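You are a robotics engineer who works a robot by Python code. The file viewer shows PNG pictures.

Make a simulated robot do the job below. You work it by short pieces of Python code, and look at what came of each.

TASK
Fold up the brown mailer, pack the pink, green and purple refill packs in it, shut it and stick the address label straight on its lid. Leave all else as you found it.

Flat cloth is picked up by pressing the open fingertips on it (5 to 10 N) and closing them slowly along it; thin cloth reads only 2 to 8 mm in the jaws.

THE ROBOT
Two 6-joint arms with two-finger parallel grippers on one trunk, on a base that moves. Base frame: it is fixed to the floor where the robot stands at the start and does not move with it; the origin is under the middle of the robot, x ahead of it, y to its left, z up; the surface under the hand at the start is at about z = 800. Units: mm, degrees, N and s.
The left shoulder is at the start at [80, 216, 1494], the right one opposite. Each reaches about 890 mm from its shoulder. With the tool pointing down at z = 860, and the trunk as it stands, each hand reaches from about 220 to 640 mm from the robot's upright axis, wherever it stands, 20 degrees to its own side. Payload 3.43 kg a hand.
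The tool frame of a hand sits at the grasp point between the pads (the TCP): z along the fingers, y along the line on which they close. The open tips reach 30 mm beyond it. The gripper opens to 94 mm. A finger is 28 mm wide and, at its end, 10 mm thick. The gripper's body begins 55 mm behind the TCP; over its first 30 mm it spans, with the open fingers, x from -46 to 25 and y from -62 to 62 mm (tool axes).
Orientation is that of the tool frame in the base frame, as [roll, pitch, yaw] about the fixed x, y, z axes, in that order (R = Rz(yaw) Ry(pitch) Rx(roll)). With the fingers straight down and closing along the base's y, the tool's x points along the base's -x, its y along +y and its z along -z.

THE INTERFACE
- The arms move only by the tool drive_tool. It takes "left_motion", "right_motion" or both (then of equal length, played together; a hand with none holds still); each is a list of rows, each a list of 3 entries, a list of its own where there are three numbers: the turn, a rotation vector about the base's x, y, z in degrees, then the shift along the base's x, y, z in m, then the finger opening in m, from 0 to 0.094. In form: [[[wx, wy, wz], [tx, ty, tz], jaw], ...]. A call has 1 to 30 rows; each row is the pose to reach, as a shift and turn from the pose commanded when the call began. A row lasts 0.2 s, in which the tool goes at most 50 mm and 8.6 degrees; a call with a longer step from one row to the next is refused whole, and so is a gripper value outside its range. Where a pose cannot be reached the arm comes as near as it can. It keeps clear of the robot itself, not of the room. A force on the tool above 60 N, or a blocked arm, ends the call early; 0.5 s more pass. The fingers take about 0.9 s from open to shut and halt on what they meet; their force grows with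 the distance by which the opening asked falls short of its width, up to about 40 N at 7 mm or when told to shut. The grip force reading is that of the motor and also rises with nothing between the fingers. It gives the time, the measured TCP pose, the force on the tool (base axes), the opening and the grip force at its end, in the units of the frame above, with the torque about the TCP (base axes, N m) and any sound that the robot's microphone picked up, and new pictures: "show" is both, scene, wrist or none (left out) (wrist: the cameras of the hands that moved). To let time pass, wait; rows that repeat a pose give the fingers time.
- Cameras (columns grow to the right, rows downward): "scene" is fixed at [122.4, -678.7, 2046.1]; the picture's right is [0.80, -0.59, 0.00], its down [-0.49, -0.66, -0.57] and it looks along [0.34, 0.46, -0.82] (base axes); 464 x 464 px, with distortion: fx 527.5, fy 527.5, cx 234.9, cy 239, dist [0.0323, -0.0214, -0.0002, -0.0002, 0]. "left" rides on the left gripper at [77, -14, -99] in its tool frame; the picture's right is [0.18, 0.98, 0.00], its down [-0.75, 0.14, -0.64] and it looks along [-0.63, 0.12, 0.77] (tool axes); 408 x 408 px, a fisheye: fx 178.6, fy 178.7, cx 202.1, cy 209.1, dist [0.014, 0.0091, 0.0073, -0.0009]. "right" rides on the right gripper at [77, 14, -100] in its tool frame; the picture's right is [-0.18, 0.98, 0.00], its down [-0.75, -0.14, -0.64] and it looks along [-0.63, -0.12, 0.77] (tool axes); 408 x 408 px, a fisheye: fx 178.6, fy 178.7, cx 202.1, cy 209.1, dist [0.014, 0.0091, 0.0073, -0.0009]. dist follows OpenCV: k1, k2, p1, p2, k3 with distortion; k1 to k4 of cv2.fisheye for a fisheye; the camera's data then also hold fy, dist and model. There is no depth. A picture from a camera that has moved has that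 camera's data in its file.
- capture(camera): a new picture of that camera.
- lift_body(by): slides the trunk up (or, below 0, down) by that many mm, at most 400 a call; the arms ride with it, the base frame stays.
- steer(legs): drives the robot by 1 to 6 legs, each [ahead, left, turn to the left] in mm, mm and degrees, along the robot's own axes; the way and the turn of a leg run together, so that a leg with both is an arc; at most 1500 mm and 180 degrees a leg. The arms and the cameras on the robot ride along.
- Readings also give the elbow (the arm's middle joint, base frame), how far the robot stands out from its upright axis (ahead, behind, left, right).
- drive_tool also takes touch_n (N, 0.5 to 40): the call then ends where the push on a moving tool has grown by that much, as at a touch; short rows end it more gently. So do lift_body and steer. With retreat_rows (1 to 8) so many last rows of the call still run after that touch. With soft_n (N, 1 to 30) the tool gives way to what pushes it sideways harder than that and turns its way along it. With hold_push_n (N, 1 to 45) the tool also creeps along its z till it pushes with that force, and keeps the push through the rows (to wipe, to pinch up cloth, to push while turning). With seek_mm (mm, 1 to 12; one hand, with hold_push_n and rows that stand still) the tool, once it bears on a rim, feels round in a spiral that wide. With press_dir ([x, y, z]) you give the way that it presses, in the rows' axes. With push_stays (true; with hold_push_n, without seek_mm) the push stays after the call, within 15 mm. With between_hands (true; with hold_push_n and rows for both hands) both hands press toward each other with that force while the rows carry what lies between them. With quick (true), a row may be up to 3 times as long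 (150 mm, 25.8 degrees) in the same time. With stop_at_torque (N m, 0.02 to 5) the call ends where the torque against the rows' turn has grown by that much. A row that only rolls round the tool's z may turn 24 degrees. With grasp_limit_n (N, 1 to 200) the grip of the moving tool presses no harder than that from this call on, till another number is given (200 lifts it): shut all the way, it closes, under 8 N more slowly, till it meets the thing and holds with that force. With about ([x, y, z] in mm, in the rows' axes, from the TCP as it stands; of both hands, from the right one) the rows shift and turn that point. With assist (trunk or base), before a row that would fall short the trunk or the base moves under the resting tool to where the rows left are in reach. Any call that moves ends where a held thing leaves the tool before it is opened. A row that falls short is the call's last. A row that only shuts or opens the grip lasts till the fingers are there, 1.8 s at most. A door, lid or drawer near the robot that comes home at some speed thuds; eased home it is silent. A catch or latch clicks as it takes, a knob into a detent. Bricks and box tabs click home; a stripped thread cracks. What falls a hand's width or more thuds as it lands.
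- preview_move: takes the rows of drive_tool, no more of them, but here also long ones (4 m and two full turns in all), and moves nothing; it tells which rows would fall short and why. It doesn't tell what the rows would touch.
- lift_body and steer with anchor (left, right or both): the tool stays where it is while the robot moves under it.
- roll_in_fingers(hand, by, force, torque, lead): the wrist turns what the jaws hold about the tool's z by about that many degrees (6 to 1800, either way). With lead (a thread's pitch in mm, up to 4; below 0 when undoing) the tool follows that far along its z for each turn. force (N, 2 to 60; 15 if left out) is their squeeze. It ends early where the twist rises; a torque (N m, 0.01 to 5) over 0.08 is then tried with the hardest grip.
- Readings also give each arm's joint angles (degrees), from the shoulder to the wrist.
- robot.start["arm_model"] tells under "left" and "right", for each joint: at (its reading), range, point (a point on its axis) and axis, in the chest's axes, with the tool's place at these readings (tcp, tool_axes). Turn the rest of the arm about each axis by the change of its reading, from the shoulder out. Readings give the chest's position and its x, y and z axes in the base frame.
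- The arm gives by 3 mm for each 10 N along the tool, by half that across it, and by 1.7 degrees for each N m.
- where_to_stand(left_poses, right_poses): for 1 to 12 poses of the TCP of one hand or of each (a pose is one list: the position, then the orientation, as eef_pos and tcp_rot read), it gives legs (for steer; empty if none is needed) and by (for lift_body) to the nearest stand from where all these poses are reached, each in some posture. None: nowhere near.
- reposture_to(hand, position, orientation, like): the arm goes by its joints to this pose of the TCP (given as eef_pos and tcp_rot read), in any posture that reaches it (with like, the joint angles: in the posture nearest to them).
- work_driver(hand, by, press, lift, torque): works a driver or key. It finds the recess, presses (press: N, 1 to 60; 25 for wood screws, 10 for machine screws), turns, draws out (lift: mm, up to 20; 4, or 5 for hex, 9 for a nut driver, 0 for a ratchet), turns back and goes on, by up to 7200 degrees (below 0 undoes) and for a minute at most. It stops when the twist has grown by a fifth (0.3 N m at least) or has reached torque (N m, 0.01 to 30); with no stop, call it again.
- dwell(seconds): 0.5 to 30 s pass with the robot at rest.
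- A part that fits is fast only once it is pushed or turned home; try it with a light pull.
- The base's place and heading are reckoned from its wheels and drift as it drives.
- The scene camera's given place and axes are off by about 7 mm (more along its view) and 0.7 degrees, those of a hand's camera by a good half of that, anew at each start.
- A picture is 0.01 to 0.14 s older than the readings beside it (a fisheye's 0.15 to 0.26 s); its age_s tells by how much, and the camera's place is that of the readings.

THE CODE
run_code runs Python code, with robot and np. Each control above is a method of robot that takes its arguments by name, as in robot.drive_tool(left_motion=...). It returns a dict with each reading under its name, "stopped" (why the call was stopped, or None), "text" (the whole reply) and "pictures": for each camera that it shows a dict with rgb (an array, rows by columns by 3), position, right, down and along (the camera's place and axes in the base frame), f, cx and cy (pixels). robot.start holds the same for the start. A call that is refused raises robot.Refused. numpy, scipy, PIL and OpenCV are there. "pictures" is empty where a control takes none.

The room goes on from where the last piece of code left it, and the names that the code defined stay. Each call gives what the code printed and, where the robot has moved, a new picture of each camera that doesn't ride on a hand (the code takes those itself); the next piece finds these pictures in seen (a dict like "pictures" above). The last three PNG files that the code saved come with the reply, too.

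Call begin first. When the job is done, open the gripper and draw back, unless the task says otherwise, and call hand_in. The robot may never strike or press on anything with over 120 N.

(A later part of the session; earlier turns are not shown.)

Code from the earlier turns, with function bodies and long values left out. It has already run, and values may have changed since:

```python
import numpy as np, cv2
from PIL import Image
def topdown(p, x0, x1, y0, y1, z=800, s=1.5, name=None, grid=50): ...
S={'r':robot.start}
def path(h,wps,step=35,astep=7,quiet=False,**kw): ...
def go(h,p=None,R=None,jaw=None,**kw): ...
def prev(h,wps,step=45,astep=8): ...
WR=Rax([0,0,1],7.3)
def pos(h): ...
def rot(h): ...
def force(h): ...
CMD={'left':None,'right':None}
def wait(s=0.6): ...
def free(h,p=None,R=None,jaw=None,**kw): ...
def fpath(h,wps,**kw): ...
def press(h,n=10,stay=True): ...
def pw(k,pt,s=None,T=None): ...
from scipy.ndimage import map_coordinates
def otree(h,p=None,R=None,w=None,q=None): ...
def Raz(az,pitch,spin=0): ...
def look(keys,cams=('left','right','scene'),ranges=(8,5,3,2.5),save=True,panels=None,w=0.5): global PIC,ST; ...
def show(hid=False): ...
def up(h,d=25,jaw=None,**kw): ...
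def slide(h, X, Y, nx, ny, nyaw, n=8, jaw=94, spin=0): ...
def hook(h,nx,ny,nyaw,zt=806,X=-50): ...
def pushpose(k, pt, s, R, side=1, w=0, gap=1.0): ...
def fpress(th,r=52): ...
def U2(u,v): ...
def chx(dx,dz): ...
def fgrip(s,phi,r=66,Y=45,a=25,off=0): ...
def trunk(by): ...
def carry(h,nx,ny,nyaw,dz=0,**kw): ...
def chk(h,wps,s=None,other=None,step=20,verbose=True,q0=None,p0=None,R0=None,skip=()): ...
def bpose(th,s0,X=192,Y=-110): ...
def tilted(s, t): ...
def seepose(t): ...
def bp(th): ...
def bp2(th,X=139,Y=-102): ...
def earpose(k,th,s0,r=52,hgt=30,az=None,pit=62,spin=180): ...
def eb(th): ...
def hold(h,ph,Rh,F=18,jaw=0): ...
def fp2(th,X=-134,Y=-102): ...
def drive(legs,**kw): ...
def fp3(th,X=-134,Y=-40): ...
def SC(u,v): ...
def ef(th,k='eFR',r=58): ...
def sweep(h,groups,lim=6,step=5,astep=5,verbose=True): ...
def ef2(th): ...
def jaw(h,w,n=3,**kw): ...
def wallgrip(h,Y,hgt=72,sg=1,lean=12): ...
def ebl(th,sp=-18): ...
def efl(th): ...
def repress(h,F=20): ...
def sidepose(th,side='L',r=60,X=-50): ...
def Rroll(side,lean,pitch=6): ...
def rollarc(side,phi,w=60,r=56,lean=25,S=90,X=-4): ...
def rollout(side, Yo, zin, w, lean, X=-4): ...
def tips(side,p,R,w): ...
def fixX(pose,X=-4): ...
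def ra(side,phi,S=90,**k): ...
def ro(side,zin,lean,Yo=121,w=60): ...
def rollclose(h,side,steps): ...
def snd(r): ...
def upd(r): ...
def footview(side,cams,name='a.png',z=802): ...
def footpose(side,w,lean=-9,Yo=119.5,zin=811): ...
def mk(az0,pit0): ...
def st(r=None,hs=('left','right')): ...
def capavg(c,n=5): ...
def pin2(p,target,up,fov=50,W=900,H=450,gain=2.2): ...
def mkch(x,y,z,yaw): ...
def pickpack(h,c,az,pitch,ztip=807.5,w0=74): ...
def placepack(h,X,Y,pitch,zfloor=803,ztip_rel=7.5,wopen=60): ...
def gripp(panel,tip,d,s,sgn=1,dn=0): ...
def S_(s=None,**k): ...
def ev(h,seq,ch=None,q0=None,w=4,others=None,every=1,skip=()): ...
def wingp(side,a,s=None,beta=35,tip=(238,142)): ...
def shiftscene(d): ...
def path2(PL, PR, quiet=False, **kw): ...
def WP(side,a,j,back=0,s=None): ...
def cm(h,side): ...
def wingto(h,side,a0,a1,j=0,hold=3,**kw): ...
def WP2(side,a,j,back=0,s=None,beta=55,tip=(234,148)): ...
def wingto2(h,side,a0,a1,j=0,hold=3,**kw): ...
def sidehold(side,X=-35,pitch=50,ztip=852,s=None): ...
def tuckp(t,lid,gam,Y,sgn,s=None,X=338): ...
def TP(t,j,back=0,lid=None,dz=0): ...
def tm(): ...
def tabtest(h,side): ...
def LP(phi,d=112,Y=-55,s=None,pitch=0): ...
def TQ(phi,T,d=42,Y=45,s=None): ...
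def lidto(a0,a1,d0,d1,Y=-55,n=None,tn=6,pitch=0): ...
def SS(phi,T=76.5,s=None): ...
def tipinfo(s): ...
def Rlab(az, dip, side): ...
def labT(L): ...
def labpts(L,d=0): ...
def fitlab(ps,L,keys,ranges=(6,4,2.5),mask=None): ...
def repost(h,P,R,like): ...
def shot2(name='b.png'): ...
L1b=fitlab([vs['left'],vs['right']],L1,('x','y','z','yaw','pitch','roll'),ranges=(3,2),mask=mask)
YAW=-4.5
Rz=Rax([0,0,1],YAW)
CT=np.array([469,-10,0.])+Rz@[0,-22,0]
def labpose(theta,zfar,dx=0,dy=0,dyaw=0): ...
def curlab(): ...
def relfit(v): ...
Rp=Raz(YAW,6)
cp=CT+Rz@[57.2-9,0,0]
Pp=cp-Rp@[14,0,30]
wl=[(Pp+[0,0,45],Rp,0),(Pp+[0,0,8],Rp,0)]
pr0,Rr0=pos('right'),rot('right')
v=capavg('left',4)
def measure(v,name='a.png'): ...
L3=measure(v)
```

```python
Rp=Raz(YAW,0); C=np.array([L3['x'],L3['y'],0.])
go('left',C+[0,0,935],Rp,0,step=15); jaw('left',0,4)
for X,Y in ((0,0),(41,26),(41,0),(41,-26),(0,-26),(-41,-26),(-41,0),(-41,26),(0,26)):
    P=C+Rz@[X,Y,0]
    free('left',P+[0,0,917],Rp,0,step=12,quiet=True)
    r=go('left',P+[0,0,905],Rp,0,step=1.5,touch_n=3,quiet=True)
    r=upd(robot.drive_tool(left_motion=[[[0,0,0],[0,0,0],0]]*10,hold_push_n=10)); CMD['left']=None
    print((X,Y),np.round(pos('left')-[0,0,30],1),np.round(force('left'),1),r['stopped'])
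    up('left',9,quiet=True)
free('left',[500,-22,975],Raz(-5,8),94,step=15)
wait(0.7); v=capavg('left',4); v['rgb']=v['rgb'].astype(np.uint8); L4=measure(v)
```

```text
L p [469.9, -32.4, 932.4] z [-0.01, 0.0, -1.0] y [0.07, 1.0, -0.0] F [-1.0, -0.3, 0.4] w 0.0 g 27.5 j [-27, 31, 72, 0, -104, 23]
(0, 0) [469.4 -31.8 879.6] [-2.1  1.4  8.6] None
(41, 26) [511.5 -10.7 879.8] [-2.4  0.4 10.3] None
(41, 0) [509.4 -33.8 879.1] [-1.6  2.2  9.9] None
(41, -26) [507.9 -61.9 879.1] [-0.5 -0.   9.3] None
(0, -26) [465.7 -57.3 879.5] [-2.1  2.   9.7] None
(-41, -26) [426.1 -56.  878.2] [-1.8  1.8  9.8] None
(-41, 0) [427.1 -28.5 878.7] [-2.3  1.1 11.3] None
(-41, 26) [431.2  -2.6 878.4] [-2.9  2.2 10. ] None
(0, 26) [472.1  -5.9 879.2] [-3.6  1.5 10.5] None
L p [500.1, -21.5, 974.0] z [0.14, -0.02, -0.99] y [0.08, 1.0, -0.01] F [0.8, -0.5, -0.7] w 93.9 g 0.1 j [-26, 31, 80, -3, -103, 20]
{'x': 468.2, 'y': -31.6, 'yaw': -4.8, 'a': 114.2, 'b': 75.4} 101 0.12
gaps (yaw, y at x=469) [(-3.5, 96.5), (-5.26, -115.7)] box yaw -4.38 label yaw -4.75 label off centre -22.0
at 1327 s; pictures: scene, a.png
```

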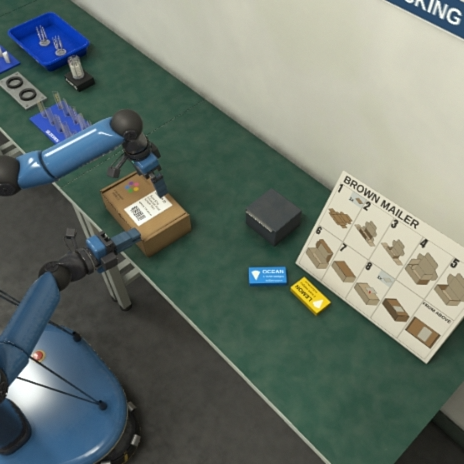

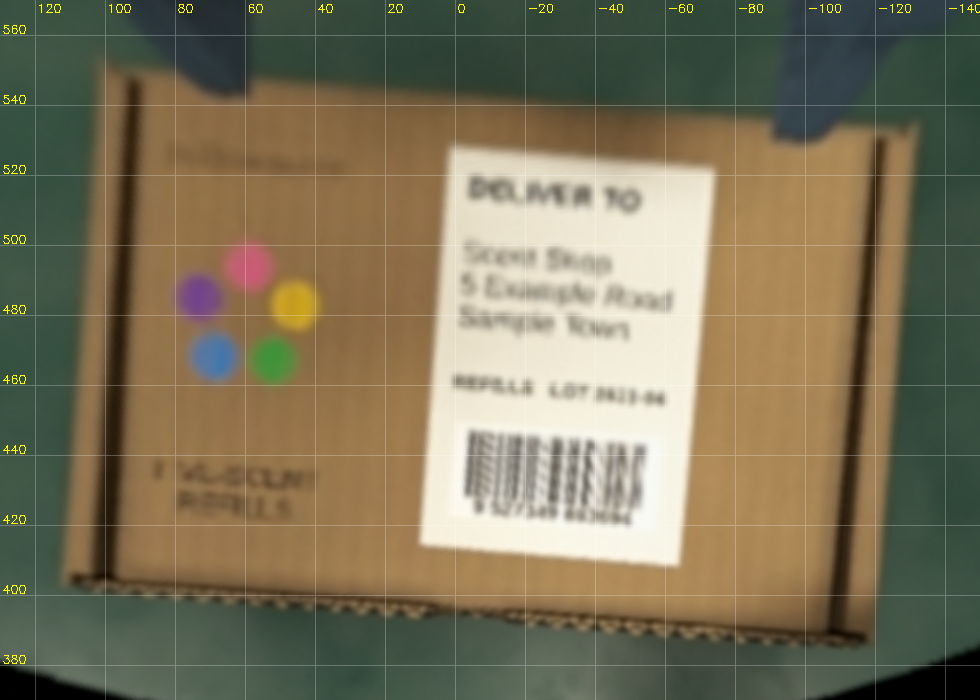

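```python
go('left',C+[0,0,925],Rp,0,step=15); jaw('left',0,4)
r=go('left',C+[0,0,905],Rp,0,step=1.5,touch_n=3,quiet=True)
d=Rz@[4,0,0]; rows=[[[0,0,0],[0,0,0],0]]*5+[[[0,0,0],(WR@d*t/1000).tolist(),0] for t in np.linspace(0,1,9)[1:]]+[[[0,0,0],(WR@d/1000).tolist(),0]]*2
p0=pos('left'); r=upd(robot.drive_tool(left_motion=rows,hold_push_n=5)); CMD['left']=None; print(np.round(pos('left')-p0,1),np.round(force('left'),1))
up('left',12,quiet=True)
free('left',[500,-22,975],Raz(-5,8),94,step=15)
wait(0.7); v=capavg('left',4); v['rgb']=v['rgb'].astype(np.uint8); L5=measure(v)
wl=[([450,60,1010],Raz(0,25),94),([330,260,1020],Raz(0,42),94)]
print(prev('left',wl)); path('left',wl,step=25,astep=6)
wr=[([320,-110,900],Rlab(10,5,1),94)]
print(prev('right',wr)); chk('right',wr)
```

```text
L p [469.2, -30.9, 923.8] z [0.0, -0.01, -1.0] y [0.08, 1.0, -0.01] F [-0.2, -0.2, 0.3] w 0.0 g 24.3 j [-27, 30, 72, 0, -102, 23]
SOUND ['heard: click, click']
[ 1.5 -0.7 -0.4] [-4.1  0.4  5.6]
L p [499.3, -21.5, 976.1] z [0.13, -0.01, -0.99] y [0.08, 1.0, 0.01] F [-0.2, 0.3, 0.4] w 93.8 g 0.0 j [-26, 31, 79, -3, -103, 21]
{'x': 469.5, 'y': -32.5, 'yaw': -4.9, 'a': 113.8, 'b': 75.3} 101 0.18
gaps (yaw, y at x=469) [(-3.56, 95.7), (-5.31, -116.2)] box yaw -4.43 label yaw -4.87 label off centre -22.2
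every row is in reach
L p [329.2, 259.5, 1020.4] z [0.67, 0.0, -0.74] y [-0.0, 1.0, -0.0] F [-0.0, -0.3, 0.6] w 93.8 g 0.1 j [13, -20, 141, 9, -80, -11]
every row is in reach
right ikerr 0.0 {'body': ('table', 95), 'cam': ('T', 152), 'fing': ('SR', 26), 'arm': ('table', 215)} qmin [-35, -29, 100, 56, 25, 12] qmax [-30, -27, 104, 84, 34, 38]
at 1341 s; pictures: scene, a.png
```

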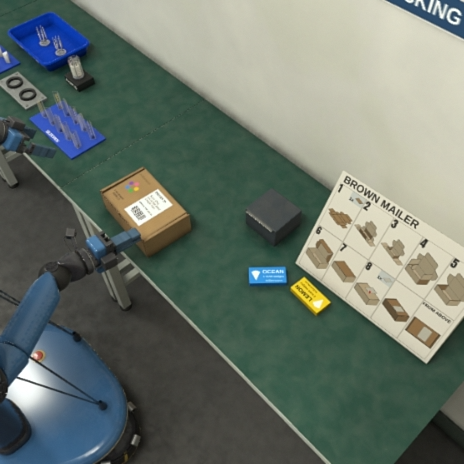

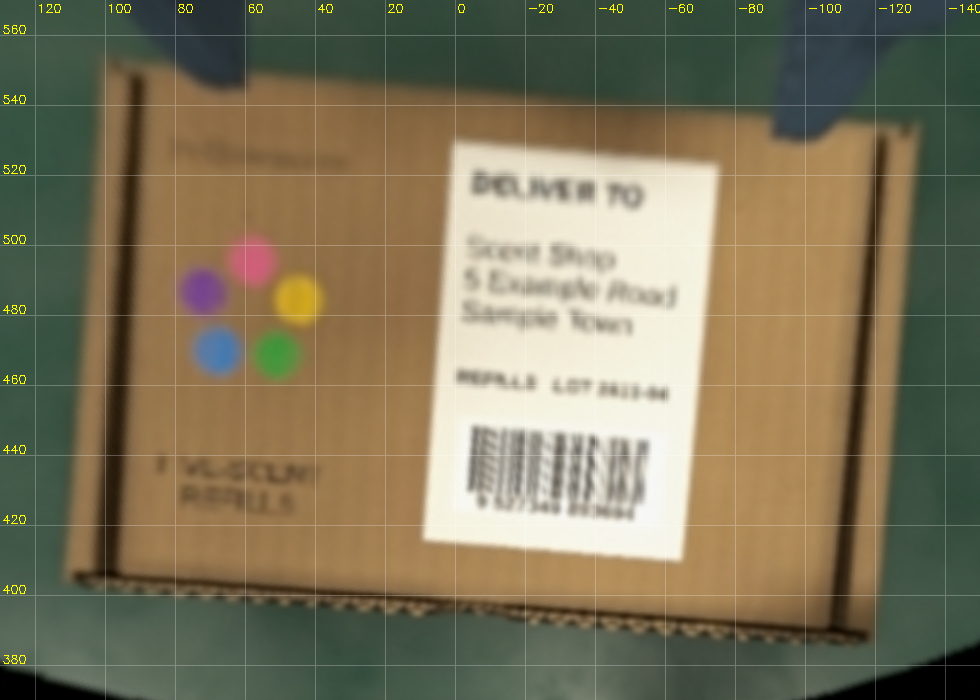

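```python
path('right',[([318,-110,905],Rlab(10,5,1),40)],step=15); jaw('right',94,4)
wait(1); A0={c:capavg(c,4) for c in ('left','right','scene')}
for i in range(12):
    r=robot.dwell(seconds=30); S['r']=r
    if 'heard' in r['text']: print(r['text'].split('\n')[0],[l for l in r['text'].split('\n') if 'heard' in l])
print(r['text'].split('\n')[0])
A1={c:capavg(c,4) for c in ('left','right','scene')}
tg=pw('base',(-40,0))+[0,0,55]
Image.fromarray(np.vstack([np.hstack([pin2(A[c],tg,np.array([0,0,1.]),fv,700,450,1.3) for c,fv in (('left',55),('right',95))]) for A in (A0,A1)])).save('a.png')
s0=robot.start['pictures']['scene']['rgb']; s1=A1['scene']['rgb'].astype(np.uint8)
Image.fromarray(np.hstack([s0,s1])).resize((1856,928),Image.BICUBIC).save('b.png')
```

```text
R p [318.0, -109.7, 903.3] z [0.98, 0.17, -0.09] y [0.08, 0.02, 1.0] F [0.2, 0.8, -0.9] w 40.0 g 0.0 j [-30, -30, 101, 58, 24, 36]
clock: 1705.4
at 1705 s; pictures: scene, a.png, b.png
```

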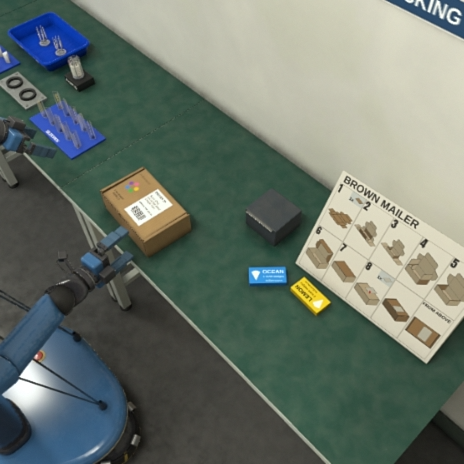

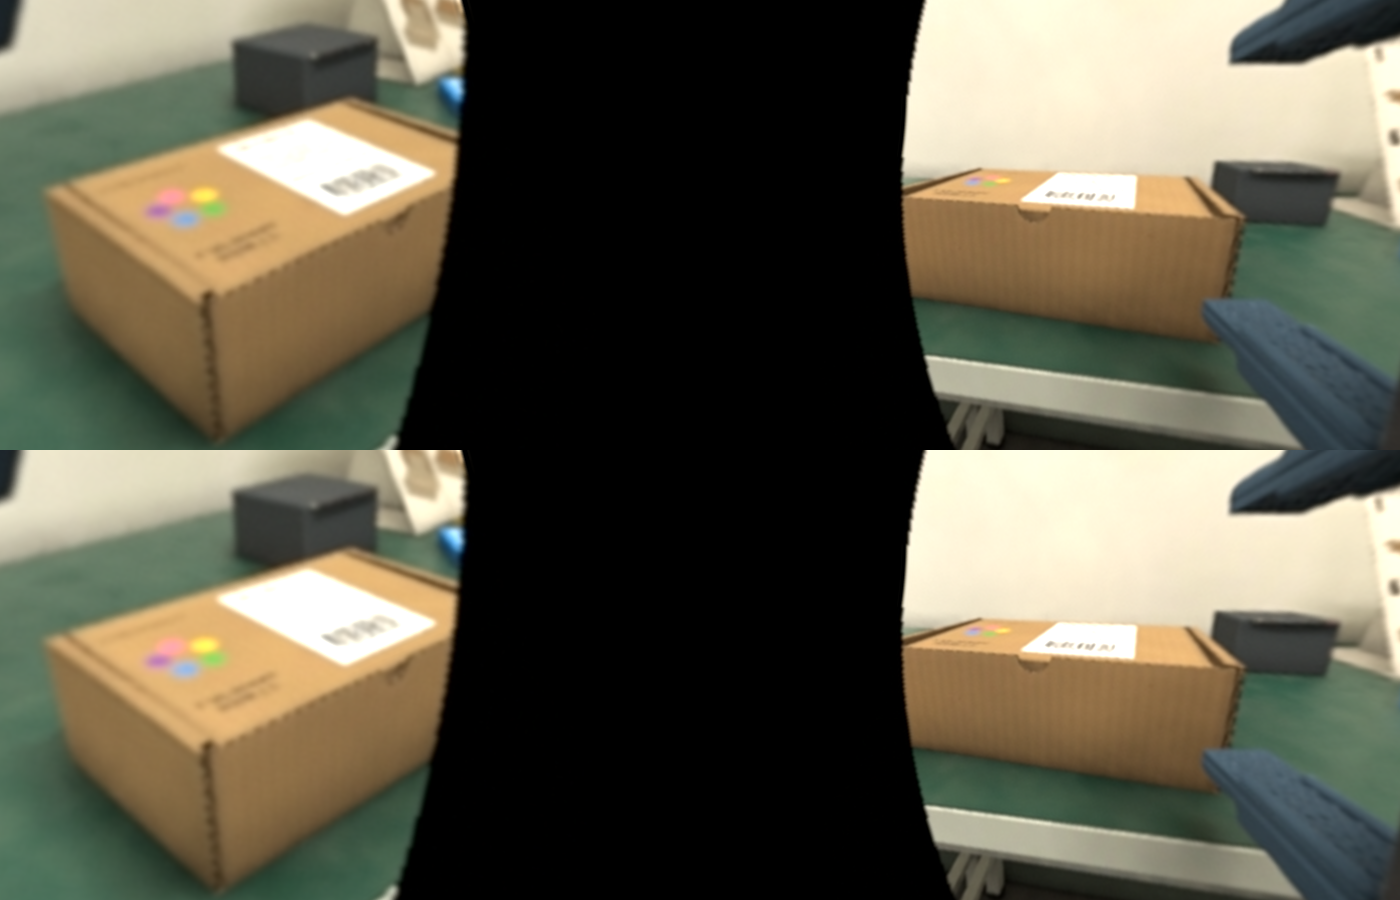

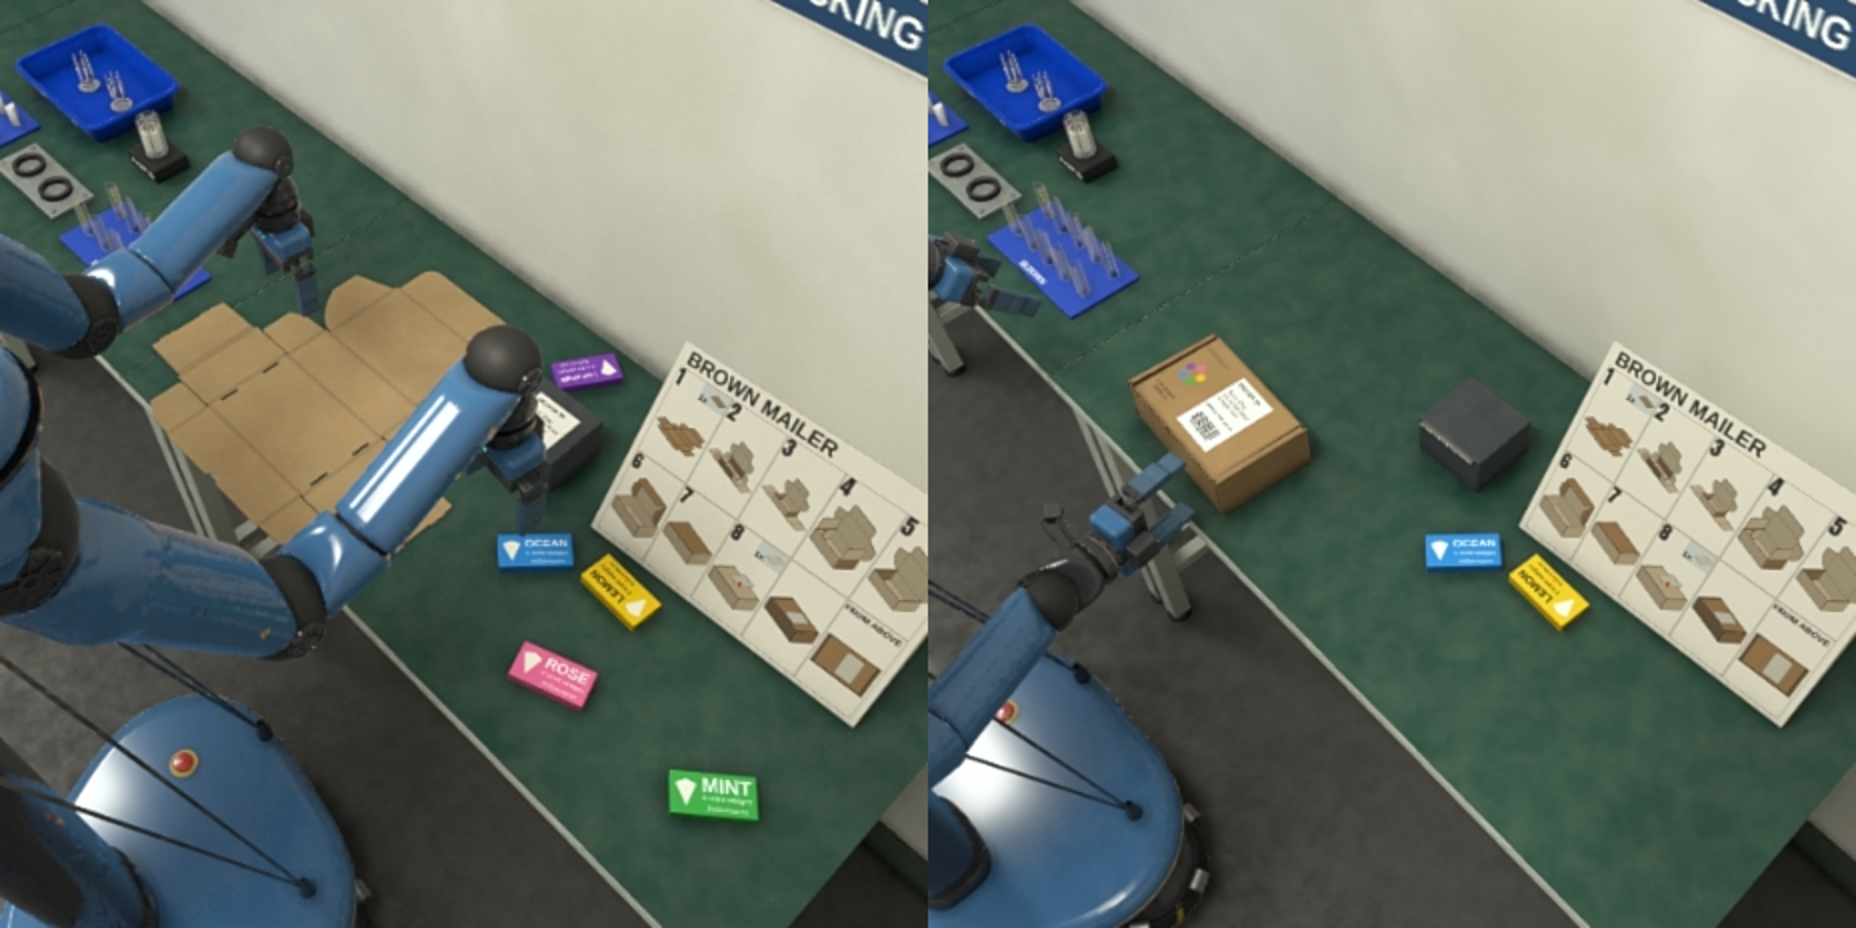

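```python
wr=[([315,-200,920],Rlab(8,0,1),94)]
CMD['right']=None; t=prev('right',wr); print(t); chk('right',wr)
if 'every' in t: path('right',wr,step=15,astep=3)
drive([[-100,0,0]])
wait(1); v=capavg('scene',4)
Image.fromarray(v['rgb'].astype(np.uint8)[130:290,60:320]).resize((1300,800),Image.BICUBIC).save('a.png'); print(S['r']['text'][-120:])
```

```text
every row is in reach
right ikerr 0.0 {'body': ('table', 99), 'cam': ('table', 166), 'fing': ('SR', 43), 'arm': ('table', 219)} qmin [-25, -33, 101, -33, 19, 47] qmax [5, -31, 102, 46, 25, 121]
R p [314.6, -199.9, 922.9] z [0.99, 0.14, -0.01] y [0.01, -0.0, 1.0] F [-0.0, -0.3, 0.5] w 94.2 g 0.0 j [5, -33, 102, -34, 24, 122]
L p [228.8, 258.0, 1020.9] z [0.67, 0.0, -0.74] y [-0.0, 1.0, -0.0] F [-0.5, -0.4, 1.0] w 93.8 g 0.0 j [13, -20, 141, 9, -80, -11]
R p [214.8, -199.2, 921.1] z [0.99, 0.14, -0.01] y [0.01, -0.0, 1.0] F [-0.2, 0.2, 0.5] w 94.2 g 0.1 j [5, -33, 102, -34, 24, 122]
chest [-186.   -3. 1392.] [-193.6, 174.3, 7.2]
chest axes: [[0.9922, 0.1249, 0.0001], [-0.1249, 0.9922, 0.0], [-0.0001, 0.0, 1.0]]
stops so far: 1, the hardest at 79 N
at 1710 s; pictures: scene, a.png
```

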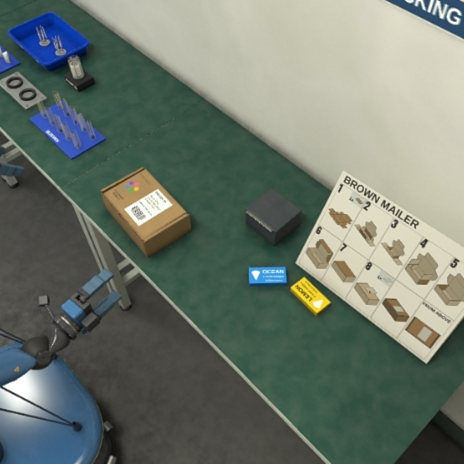

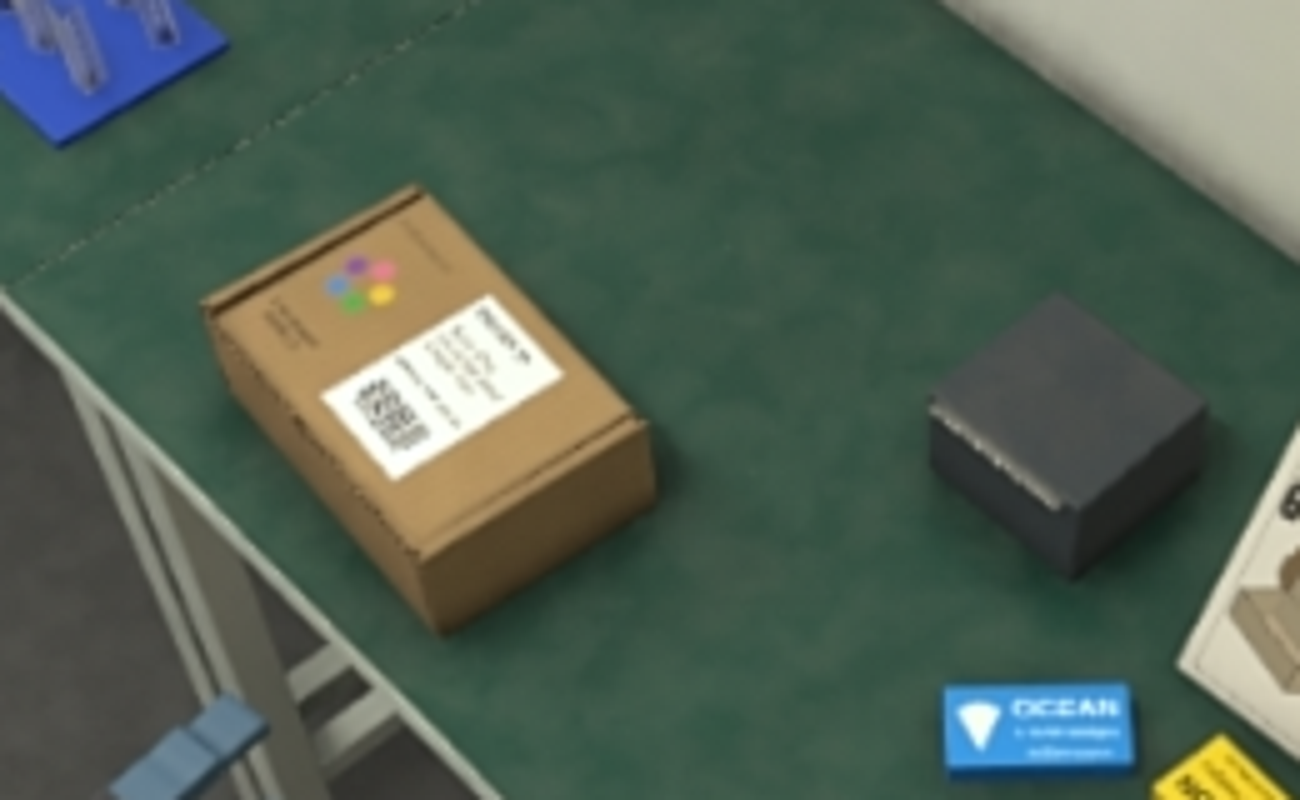

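Request:
hand_in()

```text
Handed in.
```

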